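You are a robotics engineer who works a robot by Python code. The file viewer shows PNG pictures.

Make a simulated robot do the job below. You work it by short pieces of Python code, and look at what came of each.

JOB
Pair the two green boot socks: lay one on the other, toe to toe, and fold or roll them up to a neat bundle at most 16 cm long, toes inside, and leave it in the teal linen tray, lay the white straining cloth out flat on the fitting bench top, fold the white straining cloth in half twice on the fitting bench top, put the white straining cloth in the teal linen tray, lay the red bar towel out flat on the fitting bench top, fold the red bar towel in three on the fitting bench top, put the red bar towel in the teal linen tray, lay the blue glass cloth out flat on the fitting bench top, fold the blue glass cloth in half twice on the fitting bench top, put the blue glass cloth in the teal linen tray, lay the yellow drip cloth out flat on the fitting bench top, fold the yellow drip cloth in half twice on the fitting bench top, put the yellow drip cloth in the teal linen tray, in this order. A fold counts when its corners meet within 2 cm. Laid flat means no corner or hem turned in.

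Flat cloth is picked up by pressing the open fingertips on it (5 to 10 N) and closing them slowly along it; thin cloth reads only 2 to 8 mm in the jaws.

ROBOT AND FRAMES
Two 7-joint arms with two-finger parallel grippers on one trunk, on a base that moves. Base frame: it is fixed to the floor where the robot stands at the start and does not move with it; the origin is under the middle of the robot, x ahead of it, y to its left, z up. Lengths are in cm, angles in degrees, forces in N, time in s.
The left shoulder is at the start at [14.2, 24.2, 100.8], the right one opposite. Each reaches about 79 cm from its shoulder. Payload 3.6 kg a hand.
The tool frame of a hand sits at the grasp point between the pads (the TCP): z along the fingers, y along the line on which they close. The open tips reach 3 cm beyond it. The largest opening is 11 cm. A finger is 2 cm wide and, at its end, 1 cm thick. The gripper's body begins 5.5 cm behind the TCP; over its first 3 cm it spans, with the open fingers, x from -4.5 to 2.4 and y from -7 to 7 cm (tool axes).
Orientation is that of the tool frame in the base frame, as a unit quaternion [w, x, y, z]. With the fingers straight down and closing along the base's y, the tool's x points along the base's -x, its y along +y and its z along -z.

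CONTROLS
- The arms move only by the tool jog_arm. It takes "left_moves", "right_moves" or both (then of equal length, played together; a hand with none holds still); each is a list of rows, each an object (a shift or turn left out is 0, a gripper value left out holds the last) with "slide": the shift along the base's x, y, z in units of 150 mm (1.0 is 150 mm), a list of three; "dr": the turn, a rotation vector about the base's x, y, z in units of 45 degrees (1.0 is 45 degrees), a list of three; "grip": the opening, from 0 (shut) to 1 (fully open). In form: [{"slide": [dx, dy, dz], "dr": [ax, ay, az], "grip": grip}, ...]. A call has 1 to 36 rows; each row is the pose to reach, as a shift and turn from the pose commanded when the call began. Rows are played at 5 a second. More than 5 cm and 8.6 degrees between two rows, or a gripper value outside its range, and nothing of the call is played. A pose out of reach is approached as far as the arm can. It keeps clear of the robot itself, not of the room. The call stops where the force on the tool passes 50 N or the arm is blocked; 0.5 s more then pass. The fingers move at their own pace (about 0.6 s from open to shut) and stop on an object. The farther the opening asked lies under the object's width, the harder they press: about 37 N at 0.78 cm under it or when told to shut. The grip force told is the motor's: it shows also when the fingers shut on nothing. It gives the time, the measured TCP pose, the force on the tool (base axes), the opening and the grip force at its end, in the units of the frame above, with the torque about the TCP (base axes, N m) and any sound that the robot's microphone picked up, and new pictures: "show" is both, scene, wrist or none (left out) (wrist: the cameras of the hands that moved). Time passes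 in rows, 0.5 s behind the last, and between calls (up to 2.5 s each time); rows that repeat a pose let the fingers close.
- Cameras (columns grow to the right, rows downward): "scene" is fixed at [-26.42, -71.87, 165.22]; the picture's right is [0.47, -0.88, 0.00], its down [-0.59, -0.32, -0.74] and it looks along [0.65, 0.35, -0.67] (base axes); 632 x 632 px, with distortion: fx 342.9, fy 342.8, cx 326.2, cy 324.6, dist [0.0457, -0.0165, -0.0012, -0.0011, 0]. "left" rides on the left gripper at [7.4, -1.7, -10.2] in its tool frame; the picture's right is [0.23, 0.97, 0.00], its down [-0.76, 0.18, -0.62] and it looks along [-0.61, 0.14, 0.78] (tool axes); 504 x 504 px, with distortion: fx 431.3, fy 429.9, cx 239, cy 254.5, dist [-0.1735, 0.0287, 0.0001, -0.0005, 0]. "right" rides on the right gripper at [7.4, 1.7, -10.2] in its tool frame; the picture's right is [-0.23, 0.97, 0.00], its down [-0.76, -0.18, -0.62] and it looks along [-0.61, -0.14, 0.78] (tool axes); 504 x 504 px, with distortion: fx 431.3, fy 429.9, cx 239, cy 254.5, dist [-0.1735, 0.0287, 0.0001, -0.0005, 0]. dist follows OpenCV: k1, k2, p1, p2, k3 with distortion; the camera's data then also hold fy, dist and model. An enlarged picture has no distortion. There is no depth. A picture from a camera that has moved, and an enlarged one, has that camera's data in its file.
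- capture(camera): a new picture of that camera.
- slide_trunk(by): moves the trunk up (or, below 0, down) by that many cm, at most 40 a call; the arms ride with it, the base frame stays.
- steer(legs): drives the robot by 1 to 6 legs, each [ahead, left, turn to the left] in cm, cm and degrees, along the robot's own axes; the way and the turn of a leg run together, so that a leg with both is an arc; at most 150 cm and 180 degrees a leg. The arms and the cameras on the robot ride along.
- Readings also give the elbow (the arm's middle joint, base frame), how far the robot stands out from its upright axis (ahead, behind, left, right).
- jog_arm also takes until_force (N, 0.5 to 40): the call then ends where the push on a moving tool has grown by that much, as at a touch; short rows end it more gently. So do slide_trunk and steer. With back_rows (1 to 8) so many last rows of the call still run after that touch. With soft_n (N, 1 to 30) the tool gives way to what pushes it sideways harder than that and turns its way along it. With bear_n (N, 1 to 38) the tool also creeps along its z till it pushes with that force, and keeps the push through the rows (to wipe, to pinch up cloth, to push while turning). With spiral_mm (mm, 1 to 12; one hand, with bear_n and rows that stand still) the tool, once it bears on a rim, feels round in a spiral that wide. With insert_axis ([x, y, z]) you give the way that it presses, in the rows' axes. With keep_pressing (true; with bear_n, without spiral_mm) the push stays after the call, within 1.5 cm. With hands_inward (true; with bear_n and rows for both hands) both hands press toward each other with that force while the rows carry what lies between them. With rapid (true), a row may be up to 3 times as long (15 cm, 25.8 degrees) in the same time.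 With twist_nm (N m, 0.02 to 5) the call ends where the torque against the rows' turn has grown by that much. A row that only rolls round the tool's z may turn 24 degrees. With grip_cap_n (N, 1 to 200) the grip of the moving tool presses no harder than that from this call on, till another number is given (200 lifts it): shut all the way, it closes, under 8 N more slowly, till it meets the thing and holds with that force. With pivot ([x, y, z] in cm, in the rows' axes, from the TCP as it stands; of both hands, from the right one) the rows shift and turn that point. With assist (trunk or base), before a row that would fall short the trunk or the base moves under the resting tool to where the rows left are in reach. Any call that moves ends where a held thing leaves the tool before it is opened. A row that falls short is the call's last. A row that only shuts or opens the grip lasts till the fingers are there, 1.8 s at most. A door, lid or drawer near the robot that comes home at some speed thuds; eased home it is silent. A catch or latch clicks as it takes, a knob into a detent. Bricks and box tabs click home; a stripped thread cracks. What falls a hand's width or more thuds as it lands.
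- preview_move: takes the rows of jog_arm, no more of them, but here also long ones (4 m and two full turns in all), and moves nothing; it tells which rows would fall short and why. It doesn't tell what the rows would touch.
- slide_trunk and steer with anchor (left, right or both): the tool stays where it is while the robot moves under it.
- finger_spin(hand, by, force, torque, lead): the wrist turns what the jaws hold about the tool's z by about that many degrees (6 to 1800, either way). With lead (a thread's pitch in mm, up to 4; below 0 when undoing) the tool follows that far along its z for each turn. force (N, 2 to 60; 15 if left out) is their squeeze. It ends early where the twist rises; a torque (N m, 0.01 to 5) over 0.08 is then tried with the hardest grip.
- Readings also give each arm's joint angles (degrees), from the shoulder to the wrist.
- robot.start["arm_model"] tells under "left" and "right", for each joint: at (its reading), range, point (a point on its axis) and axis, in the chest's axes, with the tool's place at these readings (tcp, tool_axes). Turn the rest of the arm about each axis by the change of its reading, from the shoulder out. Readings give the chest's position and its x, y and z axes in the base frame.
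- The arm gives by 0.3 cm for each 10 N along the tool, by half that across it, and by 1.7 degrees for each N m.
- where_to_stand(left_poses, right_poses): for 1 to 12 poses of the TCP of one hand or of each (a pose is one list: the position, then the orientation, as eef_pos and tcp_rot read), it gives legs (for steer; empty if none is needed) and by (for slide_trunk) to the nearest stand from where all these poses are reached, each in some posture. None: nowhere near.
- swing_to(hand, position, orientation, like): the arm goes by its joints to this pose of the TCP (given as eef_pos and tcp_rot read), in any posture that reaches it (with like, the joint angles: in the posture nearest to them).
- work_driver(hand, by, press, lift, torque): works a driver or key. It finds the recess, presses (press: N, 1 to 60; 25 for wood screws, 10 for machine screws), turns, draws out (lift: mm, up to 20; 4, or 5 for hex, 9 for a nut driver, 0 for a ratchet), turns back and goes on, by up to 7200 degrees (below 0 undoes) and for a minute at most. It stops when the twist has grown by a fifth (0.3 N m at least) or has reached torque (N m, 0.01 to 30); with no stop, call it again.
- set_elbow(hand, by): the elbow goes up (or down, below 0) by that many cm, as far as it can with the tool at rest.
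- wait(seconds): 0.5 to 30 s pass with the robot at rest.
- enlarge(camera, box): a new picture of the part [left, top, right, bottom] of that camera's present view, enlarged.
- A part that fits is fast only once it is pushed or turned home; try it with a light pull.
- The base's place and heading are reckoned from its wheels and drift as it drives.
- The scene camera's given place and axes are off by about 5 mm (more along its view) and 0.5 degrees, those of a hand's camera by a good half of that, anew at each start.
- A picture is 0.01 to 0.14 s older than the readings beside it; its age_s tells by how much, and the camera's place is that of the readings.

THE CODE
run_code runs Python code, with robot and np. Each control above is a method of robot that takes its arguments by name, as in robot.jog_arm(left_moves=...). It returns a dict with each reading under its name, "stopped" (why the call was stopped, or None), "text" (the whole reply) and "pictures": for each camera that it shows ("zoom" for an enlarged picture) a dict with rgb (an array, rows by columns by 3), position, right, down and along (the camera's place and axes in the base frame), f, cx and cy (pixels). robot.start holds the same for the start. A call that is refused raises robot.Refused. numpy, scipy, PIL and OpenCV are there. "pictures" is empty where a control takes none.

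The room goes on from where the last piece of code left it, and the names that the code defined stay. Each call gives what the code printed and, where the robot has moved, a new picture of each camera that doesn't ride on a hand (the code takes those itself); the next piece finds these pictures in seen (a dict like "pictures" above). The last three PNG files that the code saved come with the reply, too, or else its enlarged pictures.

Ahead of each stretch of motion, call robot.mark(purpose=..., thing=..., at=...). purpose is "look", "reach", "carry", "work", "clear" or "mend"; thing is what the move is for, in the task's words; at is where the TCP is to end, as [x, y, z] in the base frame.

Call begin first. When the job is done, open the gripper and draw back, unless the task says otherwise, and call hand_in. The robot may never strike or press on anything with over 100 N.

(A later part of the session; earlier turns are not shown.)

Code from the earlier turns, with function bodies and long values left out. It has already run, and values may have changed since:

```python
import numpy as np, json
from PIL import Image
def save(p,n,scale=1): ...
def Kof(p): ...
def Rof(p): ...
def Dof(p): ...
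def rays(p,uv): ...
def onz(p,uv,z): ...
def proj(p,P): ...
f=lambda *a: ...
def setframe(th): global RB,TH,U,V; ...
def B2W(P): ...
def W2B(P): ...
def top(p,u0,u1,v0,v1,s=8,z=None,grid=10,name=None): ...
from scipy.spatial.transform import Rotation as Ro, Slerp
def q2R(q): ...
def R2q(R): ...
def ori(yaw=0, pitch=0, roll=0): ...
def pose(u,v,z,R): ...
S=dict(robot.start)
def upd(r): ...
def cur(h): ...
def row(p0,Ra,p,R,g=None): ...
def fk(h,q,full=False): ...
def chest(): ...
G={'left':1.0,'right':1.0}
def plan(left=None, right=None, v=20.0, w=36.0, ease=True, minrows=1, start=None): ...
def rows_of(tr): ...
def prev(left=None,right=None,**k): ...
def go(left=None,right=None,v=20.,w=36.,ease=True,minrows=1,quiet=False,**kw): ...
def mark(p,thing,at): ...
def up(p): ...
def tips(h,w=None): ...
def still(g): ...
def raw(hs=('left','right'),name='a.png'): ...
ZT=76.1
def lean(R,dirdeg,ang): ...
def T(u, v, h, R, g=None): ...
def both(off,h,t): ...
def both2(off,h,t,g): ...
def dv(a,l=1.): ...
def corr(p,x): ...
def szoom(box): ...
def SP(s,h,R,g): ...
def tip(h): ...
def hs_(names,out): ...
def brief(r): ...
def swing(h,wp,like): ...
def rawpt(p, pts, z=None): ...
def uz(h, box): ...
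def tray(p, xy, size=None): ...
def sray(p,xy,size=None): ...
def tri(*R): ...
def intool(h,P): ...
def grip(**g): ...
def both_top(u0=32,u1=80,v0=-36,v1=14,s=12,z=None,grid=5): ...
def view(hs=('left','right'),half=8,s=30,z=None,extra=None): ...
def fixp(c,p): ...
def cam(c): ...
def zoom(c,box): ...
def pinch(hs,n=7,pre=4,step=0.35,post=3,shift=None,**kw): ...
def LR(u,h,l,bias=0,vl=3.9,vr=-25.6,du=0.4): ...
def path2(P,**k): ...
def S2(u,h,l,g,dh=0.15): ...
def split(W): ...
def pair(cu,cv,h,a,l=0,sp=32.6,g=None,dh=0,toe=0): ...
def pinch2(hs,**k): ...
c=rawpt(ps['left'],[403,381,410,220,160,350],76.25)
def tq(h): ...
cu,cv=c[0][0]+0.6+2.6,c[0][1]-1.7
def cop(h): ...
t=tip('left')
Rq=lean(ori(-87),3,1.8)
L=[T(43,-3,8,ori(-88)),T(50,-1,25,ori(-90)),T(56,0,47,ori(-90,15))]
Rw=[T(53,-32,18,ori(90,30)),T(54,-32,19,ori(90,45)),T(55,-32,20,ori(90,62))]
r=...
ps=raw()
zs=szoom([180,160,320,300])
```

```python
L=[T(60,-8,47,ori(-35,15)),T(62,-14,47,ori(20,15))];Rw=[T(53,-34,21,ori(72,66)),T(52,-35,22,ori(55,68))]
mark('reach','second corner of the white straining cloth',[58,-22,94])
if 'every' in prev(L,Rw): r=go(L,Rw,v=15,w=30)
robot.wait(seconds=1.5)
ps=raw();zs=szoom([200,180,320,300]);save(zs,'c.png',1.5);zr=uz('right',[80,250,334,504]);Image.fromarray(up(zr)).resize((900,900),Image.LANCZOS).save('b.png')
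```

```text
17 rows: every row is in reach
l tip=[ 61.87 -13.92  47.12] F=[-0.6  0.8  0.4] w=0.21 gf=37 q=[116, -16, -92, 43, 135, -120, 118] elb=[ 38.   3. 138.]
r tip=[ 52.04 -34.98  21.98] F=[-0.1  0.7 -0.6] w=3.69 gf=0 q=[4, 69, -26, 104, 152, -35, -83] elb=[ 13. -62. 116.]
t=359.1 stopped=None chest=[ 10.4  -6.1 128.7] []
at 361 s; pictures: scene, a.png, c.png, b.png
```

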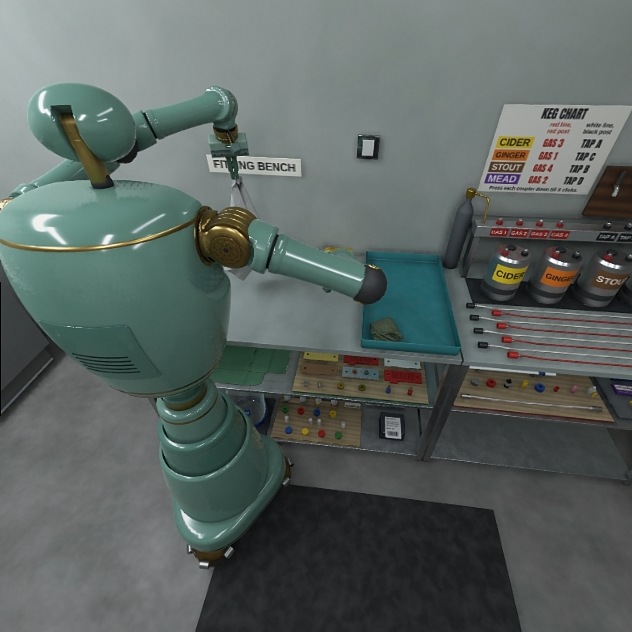

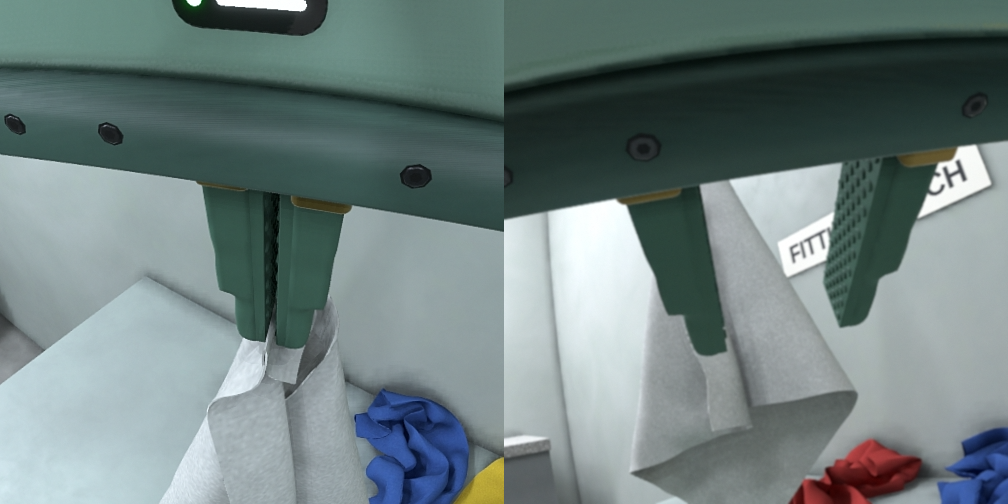

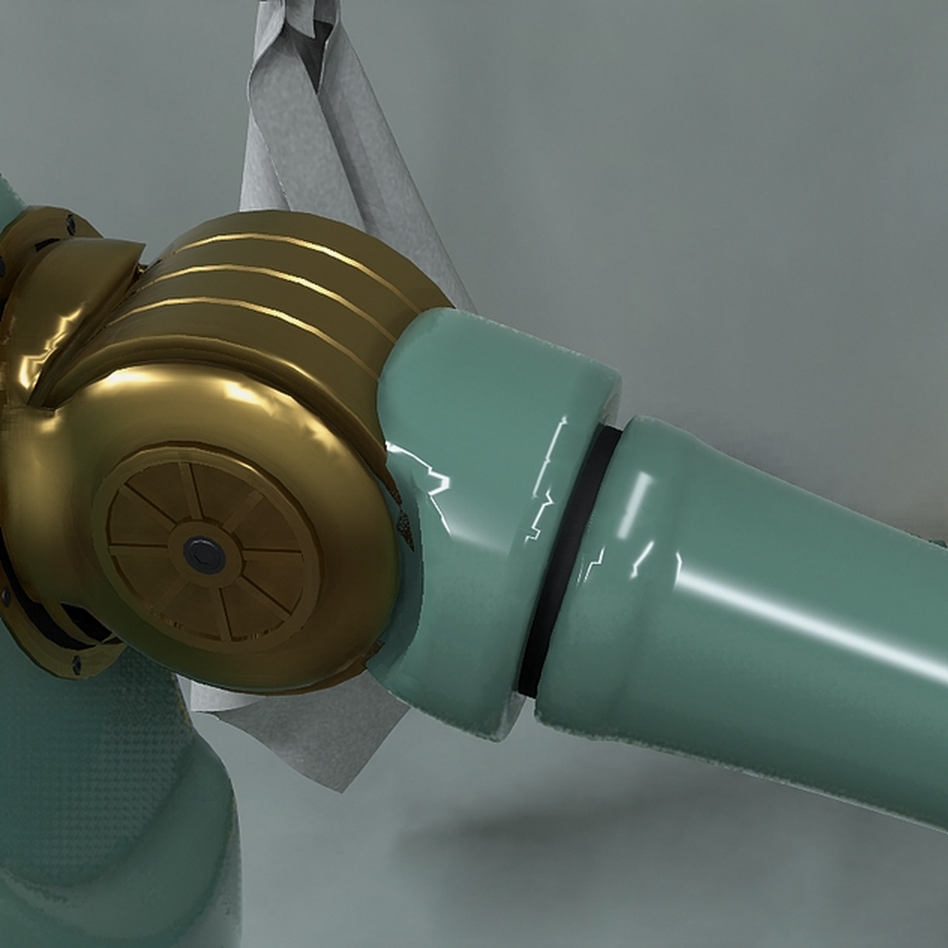

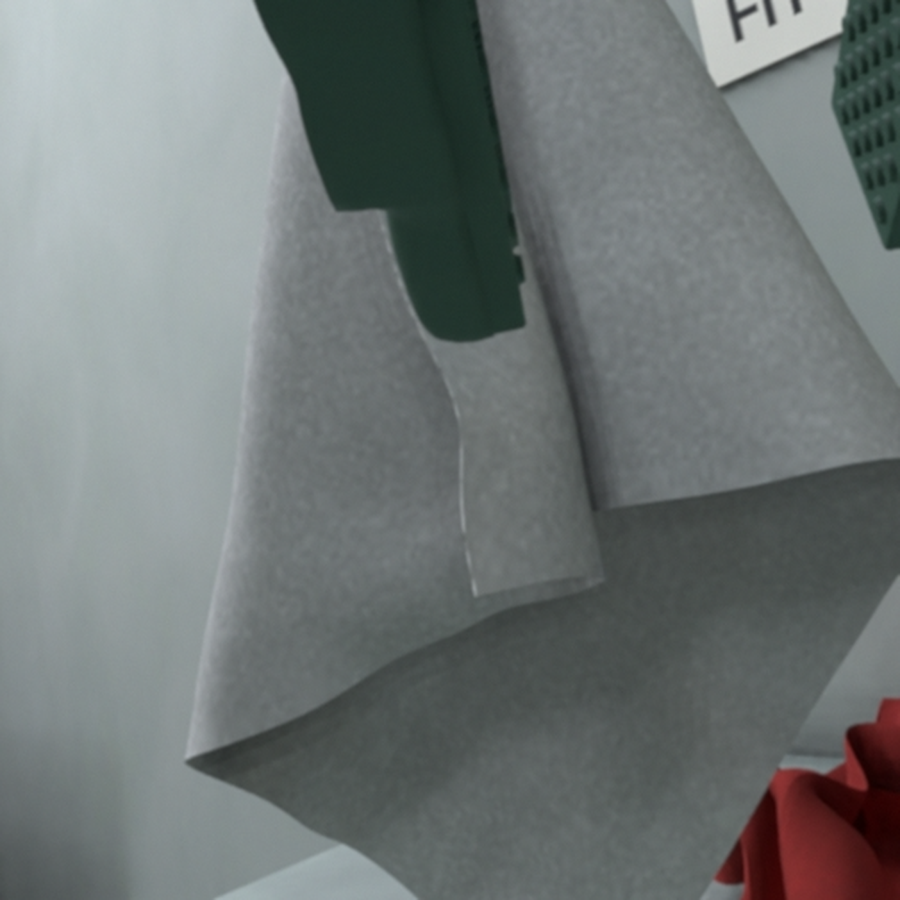

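```python
pR1=zr
for nm,xy in(('C2',(475,597)),('fold',(604,580)),('left',(186,763))):
    o,d=tray(zr,xy,900);print(nm,[((o+d*t-[0,0,ZT]).round(1).tolist(),round(float(np.linalg.norm(o+d*t-[0,0,ZT]-tip('left'))),1)) for t in(24,28,32,36)])
print(tri(tray(zr,(186,763),900),sray(zs,(190,711),948)))
print(S['text'])
```

```text
C2 [([54.1, -25.8, 17.7], 32.6), ([56.2, -22.4, 17.3], 31.5), ([58.3, -19.0, 16.8], 30.9), ([60.3, -15.6, 16.4], 30.8)]
fold [([55.8, -27.0, 17.5], 32.9), ([58.2, -23.8, 17.0], 31.9), ([60.5, -20.6, 16.6], 31.3), ([62.9, -17.4, 16.1], 31.3)]
left [([50.0, -24.0, 16.6], 34.3), ([51.4, -20.3, 15.9], 33.5), ([52.7, -16.6, 15.3], 33.2), ([54.1, -12.9, 14.6], 33.4)]
(array([57.07, -4.87, 13.23]), [0.05, 0.05])
time: 359.1
left_eef_pos: [61.99, 9.77, 126.12]
left_tcp_rot: [0.122, -0.354, 0.926, 0.043]
left_contact_force: [-0.8, 0.5, 0.4]
left_torque: [0.0, 0.01, -0.07]
left_gripper_width: 0.21
left_grasp_force: 36.7
left_joint angles: [116.0, -15.5, -92.1, 43.1, 134.7, -120.0, 118.1]
left_elbow: [33.65, 17.26, 138.45]
right_eef_pos: [60.73, -15.64, 99.22]
right_tcp_rot: [0.435, -0.516, 0.651, 0.348]
right_contact_force: [-0.3, 0.6, -0.6]
right_torque: [-0.01, -0.01, -0.03]
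right_gripper_width: 3.69
right_grasp_force: 0.0
right_joint angles: [4.0, 69.4, -25.9, 103.5, 152.4, -35.4, -82.6]
right_elbow: [35.36, -52.98, 115.73]
left joints allow a turn about the tool's z of: [300.0, -70.0]
right joints allow a turn about the tool's z of: [260.0, -130.0]
trunk travel left (down, up): [-39.0, 37.3]
robot x, y, heading: [8.71, -6.84, 22.0]
stands out: [58.8, 32.0, 34.3, 56.9]
chest position: [11.95, -1.7, 128.67]
chest axes: [[0.9246, 0.3696, -0.0927], [-0.3734, 0.9273, -0.027], [0.076, 0.0596, 0.9953]]
stops so far: 1, the hardest at 82 N
at 361 s; pictures: none, as the robot has not moved
```

```python
L=[T(66,-4,47,ori(58,15))];Rw=[T(55.5,-15,21.5,ori(22,68))]
if 'every' in prev(L,Rw): r=go(L,Rw,v=12,w=25)
robot.wait(seconds=1.5)
ps=raw();zs=szoom([195,230,275,310]);save(zs,'c.png',1.5);zr=uz('right',[130,250,384,504]);Image.fromarray(up(zr)).resize((900,900),Image.LANCZOS).save('b.png')
```

```text
7 rows: every row is in reach
l tip=[66.29 -4.09 47.02] F=[-0.4  0.5 -0.5] w=0.21 gf=37 q=[115, -16, -99, 24, 143, -131, 143] elb=[ 38.   3. 138.]
r tip=[ 55.69 -15.13  21.53] F=[ 0.5 -0.4 -0.2] w=3.69 gf=0 q=[71, 41, -112, 122, 136, 75, -98] elb=[ 33. -52. 117.]
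t=364.3 stopped=None chest=[ 10.6  -6.2 128.4] []
at 366 s; pictures: scene, a.png, c.png, b.png
```

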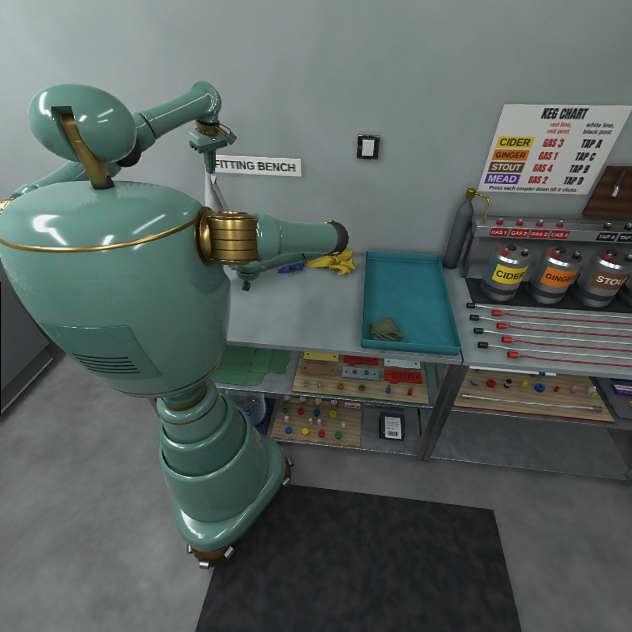

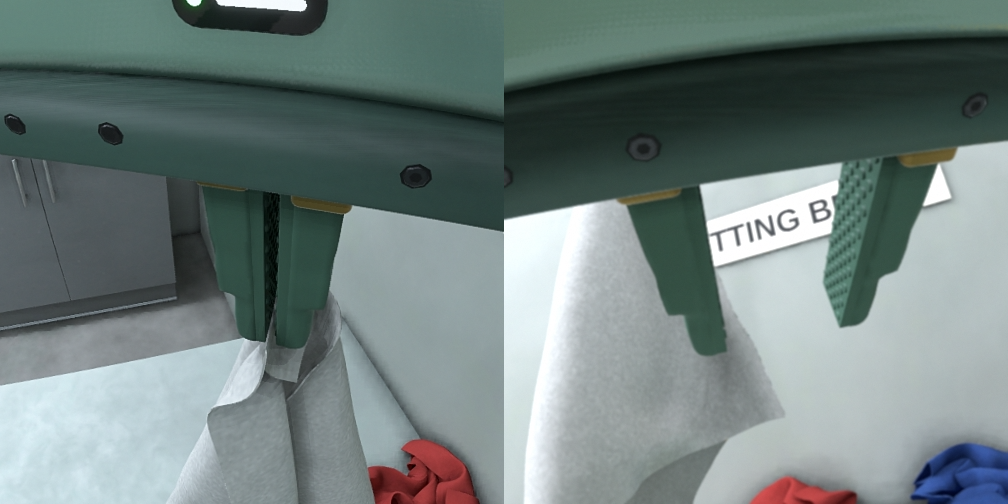

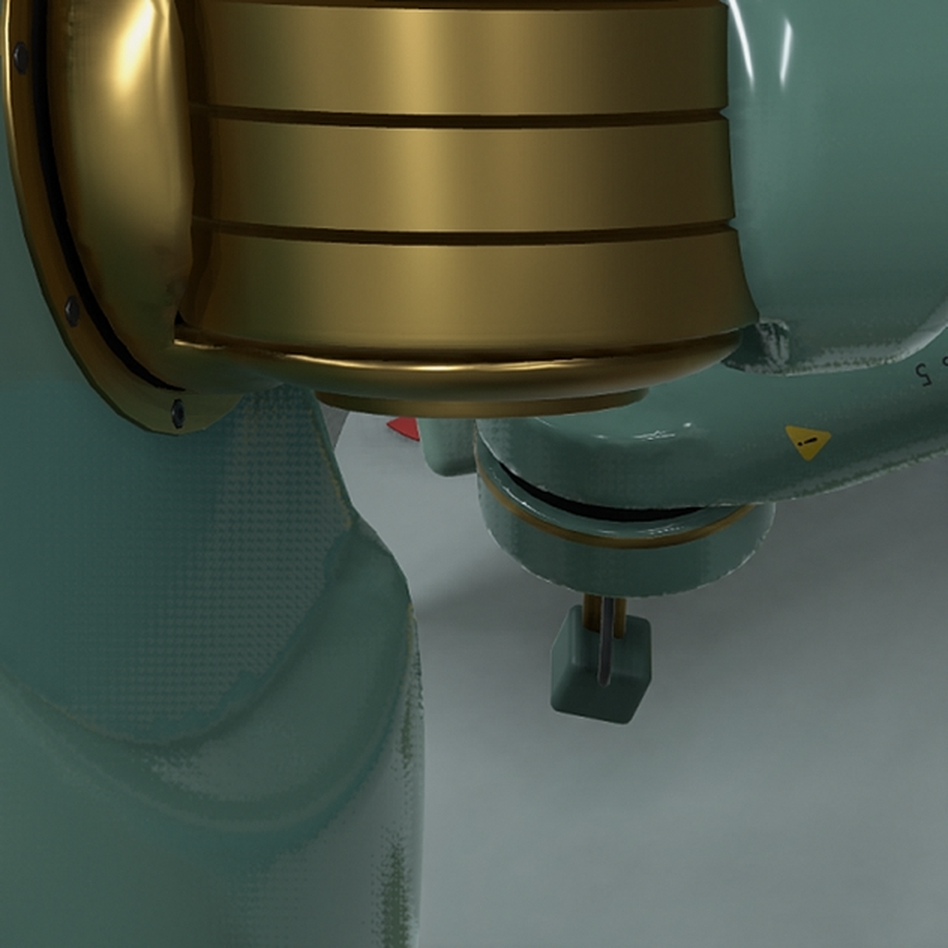

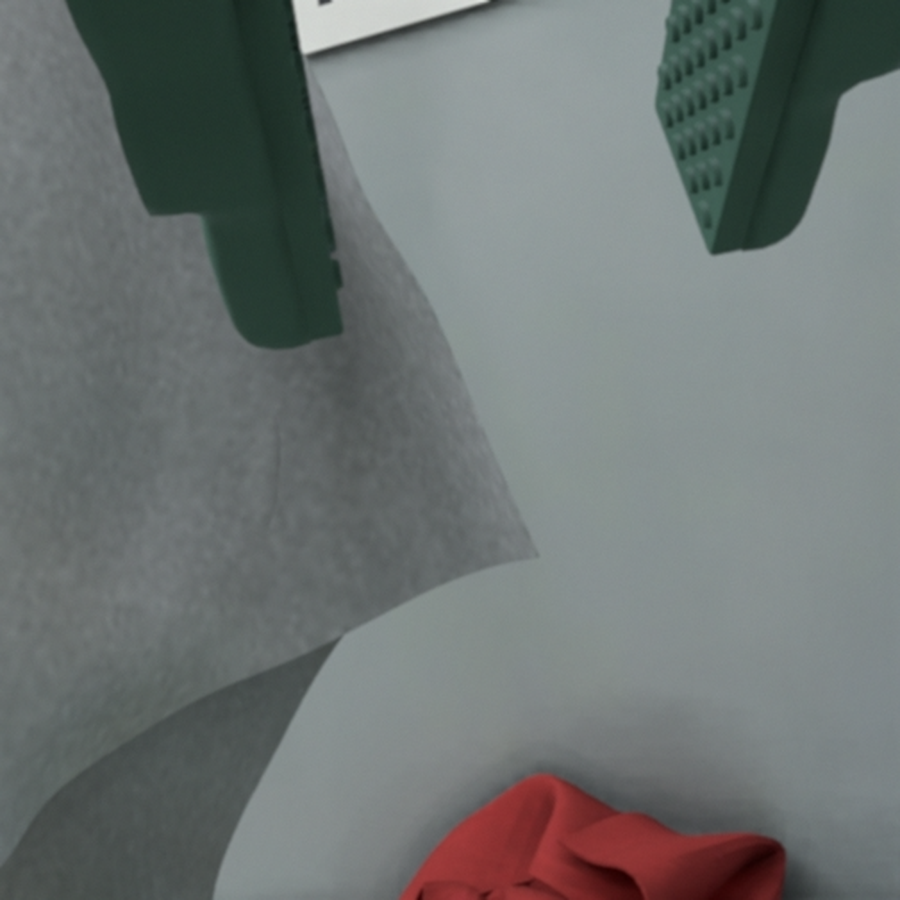

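```python
r=swing('right',T(53,-31,22,ori(68,66)),[35,50,-45,85,130,-75,-45])
L=[T(60,-7,47,ori(8,15))]
if 'every' in prev(L,None): r=go(L,None,v=10,w=22)
robot.wait(seconds=1.5)
ps=raw();zs=szoom([195,200,305,310]);save(zs,'c.png',1.5);zr=uz('right',[130,250,384,504]);Image.fromarray(up(zr)).resize((900,900),Image.LANCZOS).save('b.png')
```

```text
l tip=[66.3 -4.1 47. ] F=[-0.2 -0.5 -0.1] w=0.21 gf=37 q=[115, -16, -100, 24, 142, -131, 143] elb=[ 38.   3. 138.]
r tip=[ 53.16 -30.97  21.92] F=[ 1.1 -0.4  0.7] w=3.69 gf=0 q=[15, 58, -25, 97, 138, -58, -64] elb=[ 16. -60. 111.]
t=369.1 stopped=None chest=[ 10.5  -6.1 128.6] []
8 rows: every row is in reach
l tip=[59.64 -6.9  47.13] F=[ 0.4  0.6 -0.2] w=0.21 gf=38 q=[115, 5, -88, 73, 134, -120, 117] elb=[ 40.  14. 139.]
r tip=[ 53.12 -31.13  21.99] F=[ 0.  -0.2  0.7] w=3.69 gf=0 q=[15, 58, -25, 97, 138, -58, -65] elb=[ 16. -60. 111.]
t=372.7 stopped=None chest=[ 10.5  -6.1 128.6] []
at 375 s; pictures: scene, a.png, c.png, b.png
```

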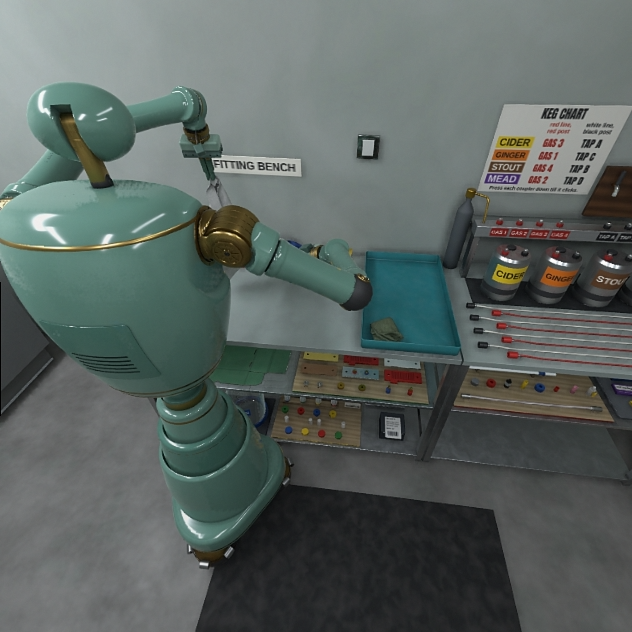

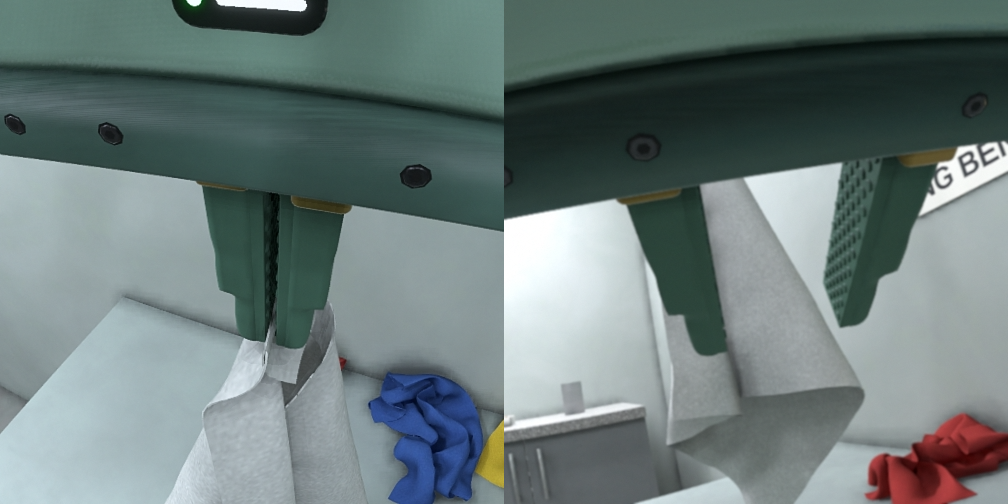

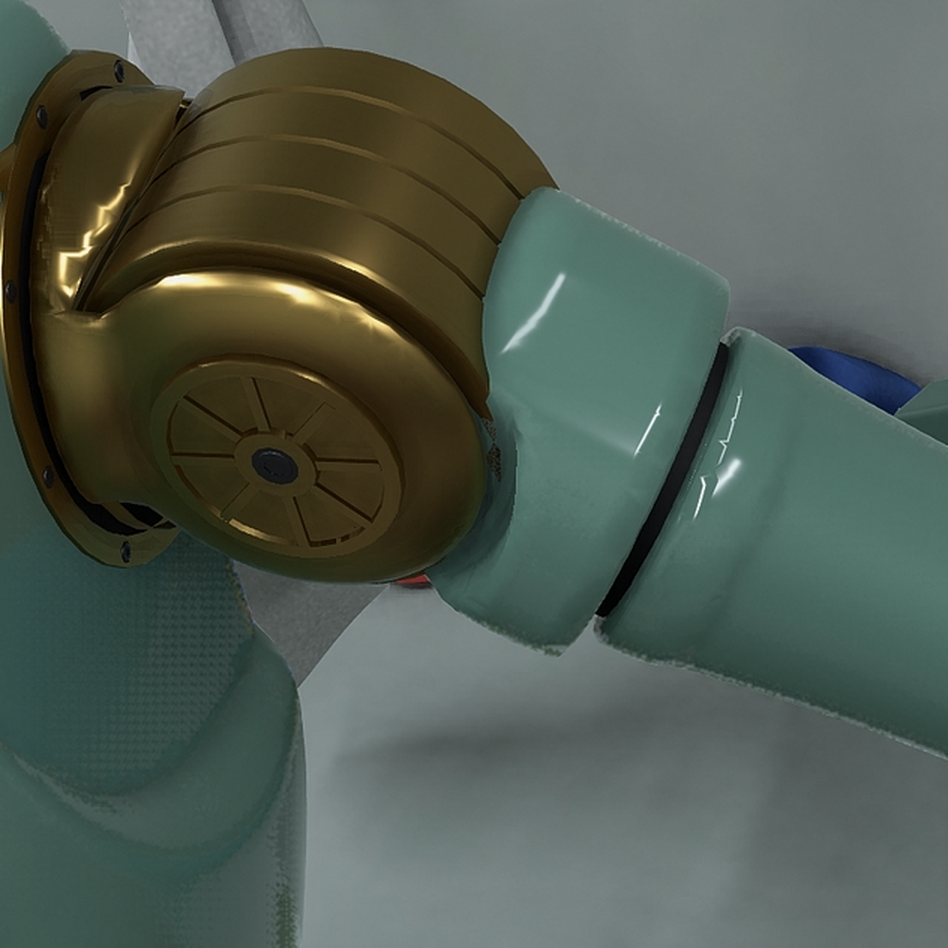

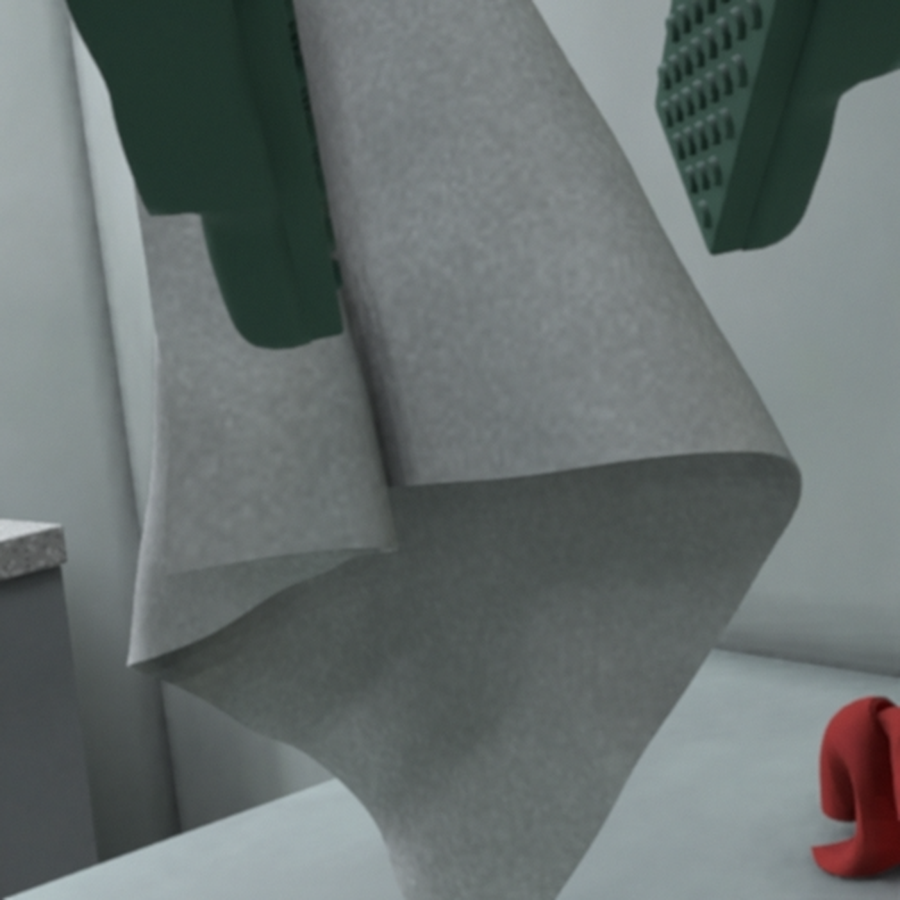

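```python
def repose(p,h,wp):
    p0,R0_=cur(h);Rn=wp[1];pn=B2W(wp[0]);D=Rn*R0_.inv();q=dict(p)
    q['position']=pn+D.apply(np.array(p['position'])-p0)
    for k_ in('right','down','along'):q[k_]=D.apply(np.array(p[k_],float))
    return q
pR2=repose(zr,'right',T(55.69,-15.13,21.53,ori(22,68)));pR3=zr
A3=tip('left')
def tocur(ray,A,yaw,A3=A3,y3=8):
    Rz=Ro.from_euler('z',y3-yaw,degrees=True);o,d=ray;off=np.array([0,0,ZT])
    return Rz.apply(o-off-A)+A3+off,Rz.apply(d)
A1=np.array([61.87,-13.92,47.12]);A2=np.array([66.29,-4.09,47.02])
for nm,a,b,c in(('corner',(475,597),(268,530),(165,575)),('fold',(604,580),(538,556),(396,550))):
    r1=tocur(tray(pR1,a,900),A1,20);r2=tocur(tray(pR2,b,900),A2,58);r3=tray(pR3,c,900)
    print(nm,tri(r1,r2,r3),tri(r1,r3))
```

```text
corner (array([55.86, -8.39, 17.16]), [1.43, 1.34, 1.39]) (array([ 53.39, -12.9 ,  17.14]), [0.02, 0.02])
fold (array([ 57.52, -13.67,  16.47]), [0.79, 0.37, 0.78]) (array([ 59.58, -10.79,  16.1 ]), [0.04, 0.04])
at 375 s; pictures: none, as the robot has not moved
```

```python
Rg=ori(84,72);zt_=W2B(Rg.apply([0,0,1.]))
tg=np.array([57.8,-13.2,16.5])+np.array([0,0.5,1.8])+2.3*zt_
mark('reach','second corner of the white straining cloth',T(*tg,Rg)[0])
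W=[T(*(tg-zt_*8.5),Rg,4.4)]
if 'every' in prev(None,W): r=go(None,W,v=10)
ps=raw(('right',));zr=uz('right',[130,250,384,504]);Image.fromarray(up(zr)).resize((900,900),Image.LANCZOS).save('b.png')
```

```text
5 rows: every row is in reach
l tip=[59.64 -6.91 47.13] F=[ 0.6 -0.8 -0.2] w=0.21 gf=37 q=[115, 5, -88, 73, 134, -120, 117] elb=[ 40.  14. 139.]
r tip=[ 57.21 -18.45  20.38] F=[ 1.1 -0.5 -0.3] w=4.33 gf=0 q=[34, 34, -36, 77, 139, -76, -65] elb=[ 26. -50. 106.]
t=376.8 stopped=None chest=[ 10.5  -6.1 128.6] []
at 377 s; pictures: scene, a.png, b.png
```

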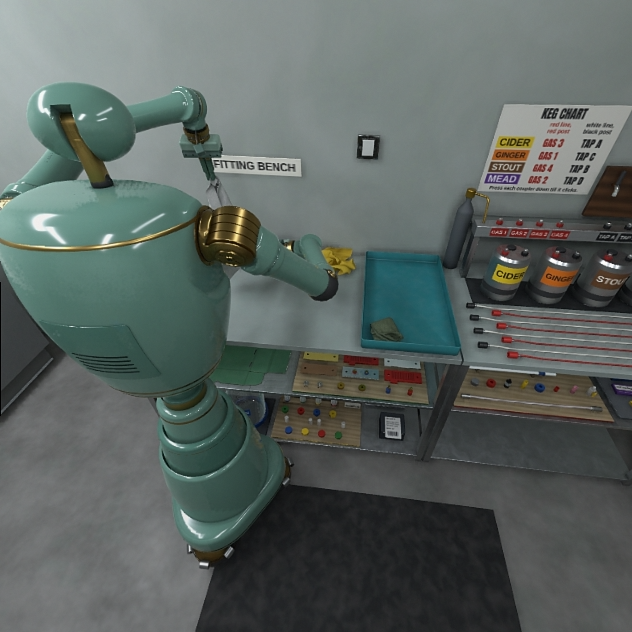

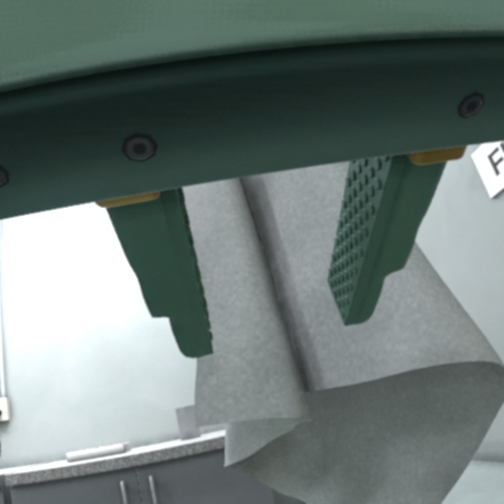

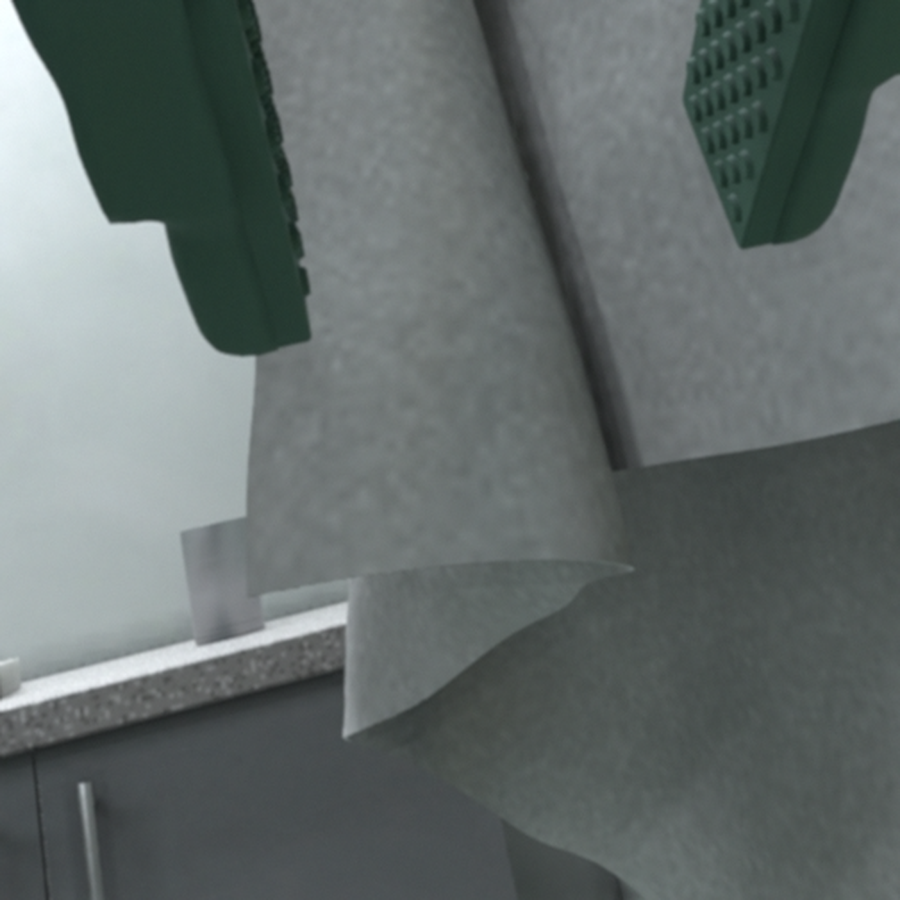

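```python
pR4=zr
for a,b in(((160,576),(250,597)),((396,550),(633,568)),((130,665),(345,738)),((390,487),(612,470))): print(tri(tray(pR3,a,900),tray(pR4,b,900)))
print(W2B(pR3['position']),W2B(pR4['position']))
```

```text
(array([ 53.69, -11.26,  16.97]), [0.02, 0.02])
(array([ 59.26, -11.49,  16.1 ]), [0.06, 0.06])
(array([55.36,  0.38, 13.55]), [0.0, 0.0])
(array([ 59.27, -11.74,  17.53]), [0.09, 0.09])
[ 45.44 -44.48  96.7 ] [ 53.33 -33.2   93.41]
at 377 s; pictures: none, as the robot has not moved
```

```python
A3=tip('left');rel=np.array([53.69,-11.26,16.97])-A3
An=np.array([63,-4,47.1]);Cn=An+Ro.from_euler('z',50,degrees=True).apply(rel);print(Cn)
Rg=ori(53,72);zt_=W2B(Rg.apply([0,0,1.]));xt_=W2B(Rg.apply([1.,0,0]))
tg=Cn-1.9*xt_+2.5*zt_
L=[T(*An,ori(58,15))];Rw=[T(*(tg-8.5*zt_),Rg,4.0)]
if 'every' in prev(L,Rw): r=go(L,Rw,v=10,w=22)
robot.wait(seconds=1.5)
ps=raw(('right',));zr=uz('right',[130,250,384,504]);Image.fromarray(up(zr)).resize((900,900),Image.LANCZOS).save('b.png')
print((503-proj(zr,B2W(Cn+[0,0,ZT])))*900/504)
```

```text
[ 62.51 -11.35  16.94]
8 rows: every row is in reach
l tip=[62.98 -3.97 47.07] F=[ 0.3 -0.3 -0.7] w=0.21 gf=37 q=[120, -6, -104, 49, 148, -126, 153] elb=[ 38.   8. 141.]
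r tip=[ 59.22 -15.29  20.39] F=[-0.9 -0.4  1.1] w=4.00 gf=0 q=[24, 38, -42, 101, 84, -25, -32] elb=[ 21. -51. 105.]
t=381.0 stopped=None chest=[ 10.7  -6.  128.6] []
[[532.06 537.8 ]]
at 383 s; pictures: scene, a.png, b.png
```

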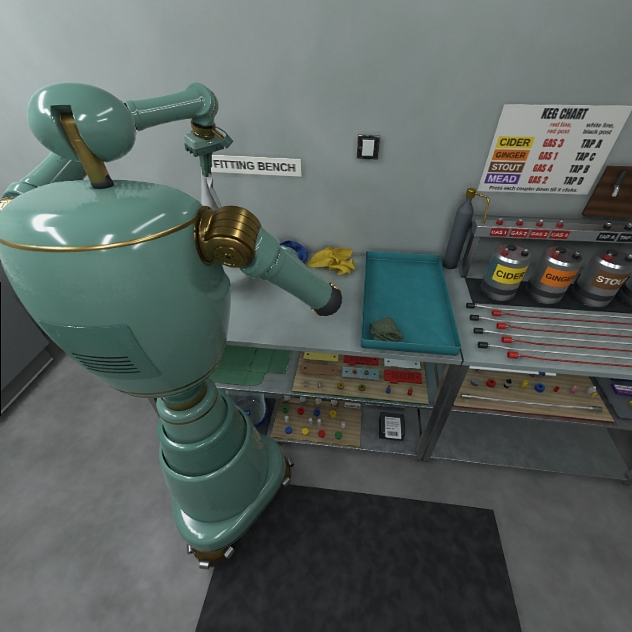

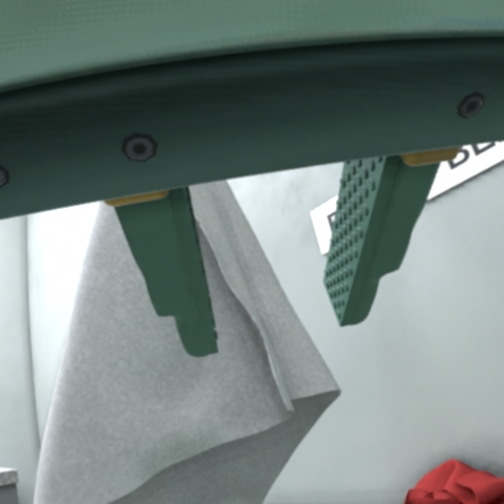

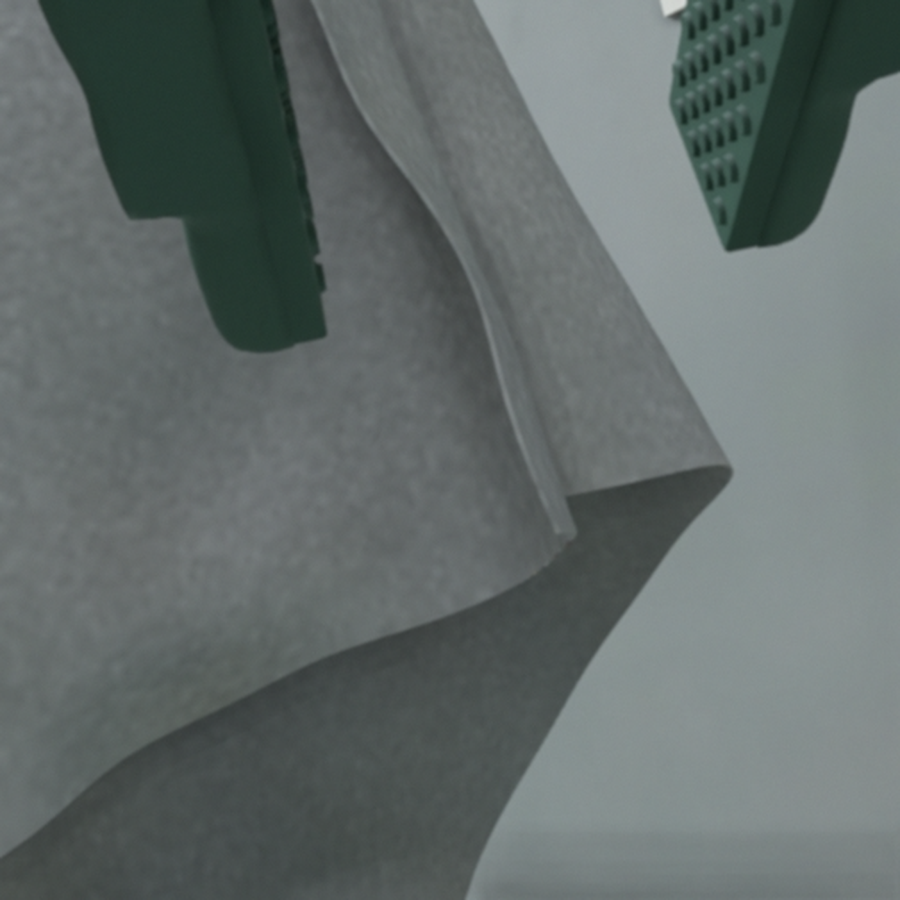

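```python
yt_=W2B(Rg.apply([0,1.,0]));tg2=tg-0.2*yt_
r=go(None,[T(*tg2,Rg,3.6)],v=8)
pR5=zr;zr=uz('right',[130,200,384,454]);Image.fromarray(up(zr)).resize((900,900),Image.LANCZOS).save('b.png')
r=grip(right=0);ps=raw(('right',))
```

```text
l tip=[62.99 -3.97 47.07] F=[-0.1  0.7 -0.4] w=0.21 gf=37 q=[120, -6, -104, 49, 148, -126, 153] elb=[ 38.   8. 141.]
r tip=[64.51 -9.48 18.  ] F=[-1.1 -0.1  0.6] w=3.71 gf=0 q=[33, 24, -45, 83, 90, -26, -43] elb=[ 26. -45. 103.]
t=385.4 stopped=None chest=[ 10.7  -6.  128.6] []
l tip=[62.99 -3.97 47.07] F=[ 0.5 -0.2 -0.6] w=0.21 gf=37 q=[120, -6, -104, 49, 148, -126, 153] elb=[ 38.   8. 141.]
r tip=[64.47 -9.43 18.04] F=[-0.1  0.7  0. ] w=0.21 gf=37 q=[33, 24, -45, 83, 90, -27, -43] elb=[ 26. -45. 103.]
t=386.3 stopped=None chest=[ 10.7  -6.  128.6] ['left_mean force: [-0.16, 0.08, -0.11]', 'right_mean force: [-0.21, -0.14, 0.24]']
at 386 s; pictures: scene, b.png, a.png
```

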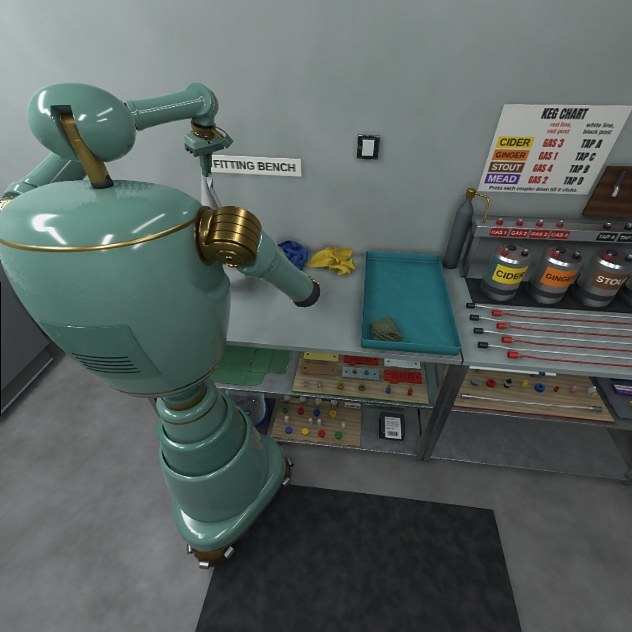

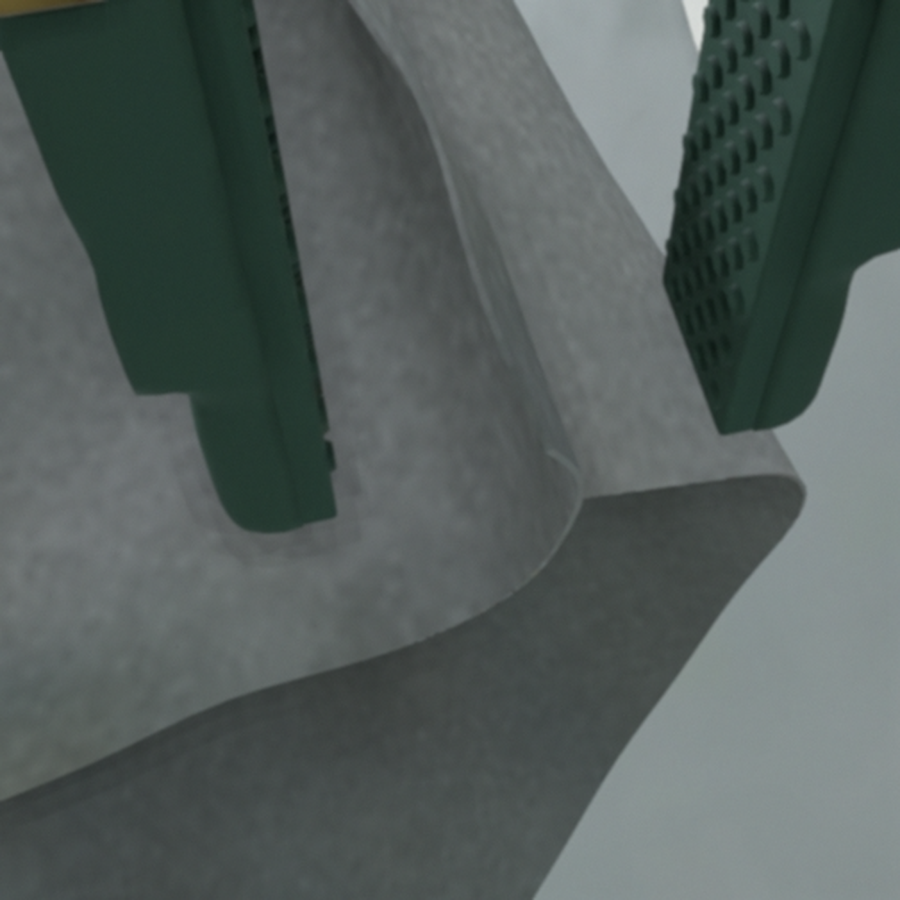

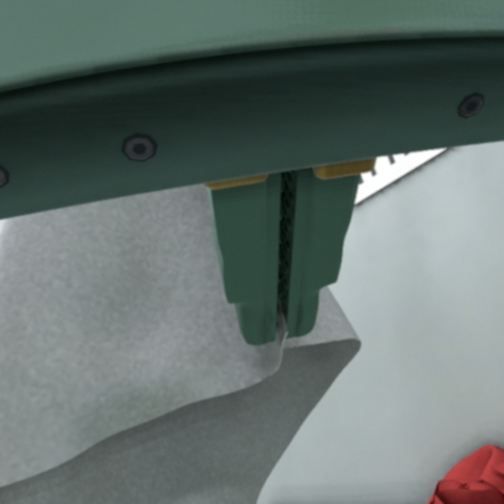

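```python
mid=Slerp([0,1],Ro.concatenate([Rg,ori(90,-8)]))
Rw=[T(63,-18,23,mid(0.3)),T(60,-23,33,mid(0.6)),T(58,-23,42,mid(0.85)),T(57,-20,47,mid(1))]
L=[T(61,1,42,ori(22,15)),T(59,4,33,ori(-18,18)),T(57,-1,24,ori(-56,24)),T(56,-8,21.5,ori(-90,30))]
def spacing(L,Rw,**k):
    o=plan(L,Rw,**k);print([float(round(np.linalg.norm(a[0]+a[1].apply([0,0,3.])-b[0]-b[1].apply([0,0,3.])),1)) for a,b in zip(o['left'],o['right'])][::2])
spacing(L,Rw)
mark('mend','white straining cloth corner',L[-1][0])
if 'every' in prev(L,Rw):
    r=go(L,Rw,v=14)
    go([T(56,-8,21.5,ori(-90,30),4.0)],None,minrows=2,quiet=True)
    L=[T(55.5,-4,24,ori(-90,40)),T(54,6,22,ori(-86,66))]
    if 'every' in prev(L,None): r=go(L,None,v=14)
robot.wait(seconds=1.5)
ps=raw();zl=uz('left',[130,250,384,504]);Image.fromarray(up(zl)).resize((900,900),Image.LANCZOS).save('b.png');zs=szoom([195,160,335,300]);save(zs,'c.png',1.5)
```

```text
[29.6, 28.8, 27.7, 26.8, 26.3, 26.8, 26.9, 27.1, 28.2, 28.8, 28.6, 28.2]
22 rows: every row is in reach
l tip=[56.35 -8.28 22.14] F=[ 0.9 -5.5 14.8] w=0.20 gf=37 q=[70, 22, -74, 87, 105, -81, -8] elb=[ 38.  24. 116.]
r tip=[ 57.28 -19.98  46.5 ] F=[ -1.1   5.9 -14.7] w=0.21 gf=37 q=[113, 24, -88, 82, 154, -137, 21] elb=[ 39. -44. 138.]
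t=391.4 stopped=None chest=[ 10.7  -6.  128.6] []
7 rows: every row is in reach
l tip=[54.02  6.11 22.06] F=[-0.1  0.7  0.7] w=3.97 gf=0 q=[39, 48, -47, 92, 135, -67, -57] elb=[ 25.  36. 111.]
r tip=[ 57.23 -19.91  46.95] F=[ 0.   0.  -1.1] w=0.21 gf=37 q=[114, 24, -88, 81, 154, -137, 21] elb=[ 38. -43. 138.]
t=394.8 stopped=None chest=[ 10.7  -5.9 128.6] []
at 397 s; pictures: scene, a.png, b.png, c.png
```

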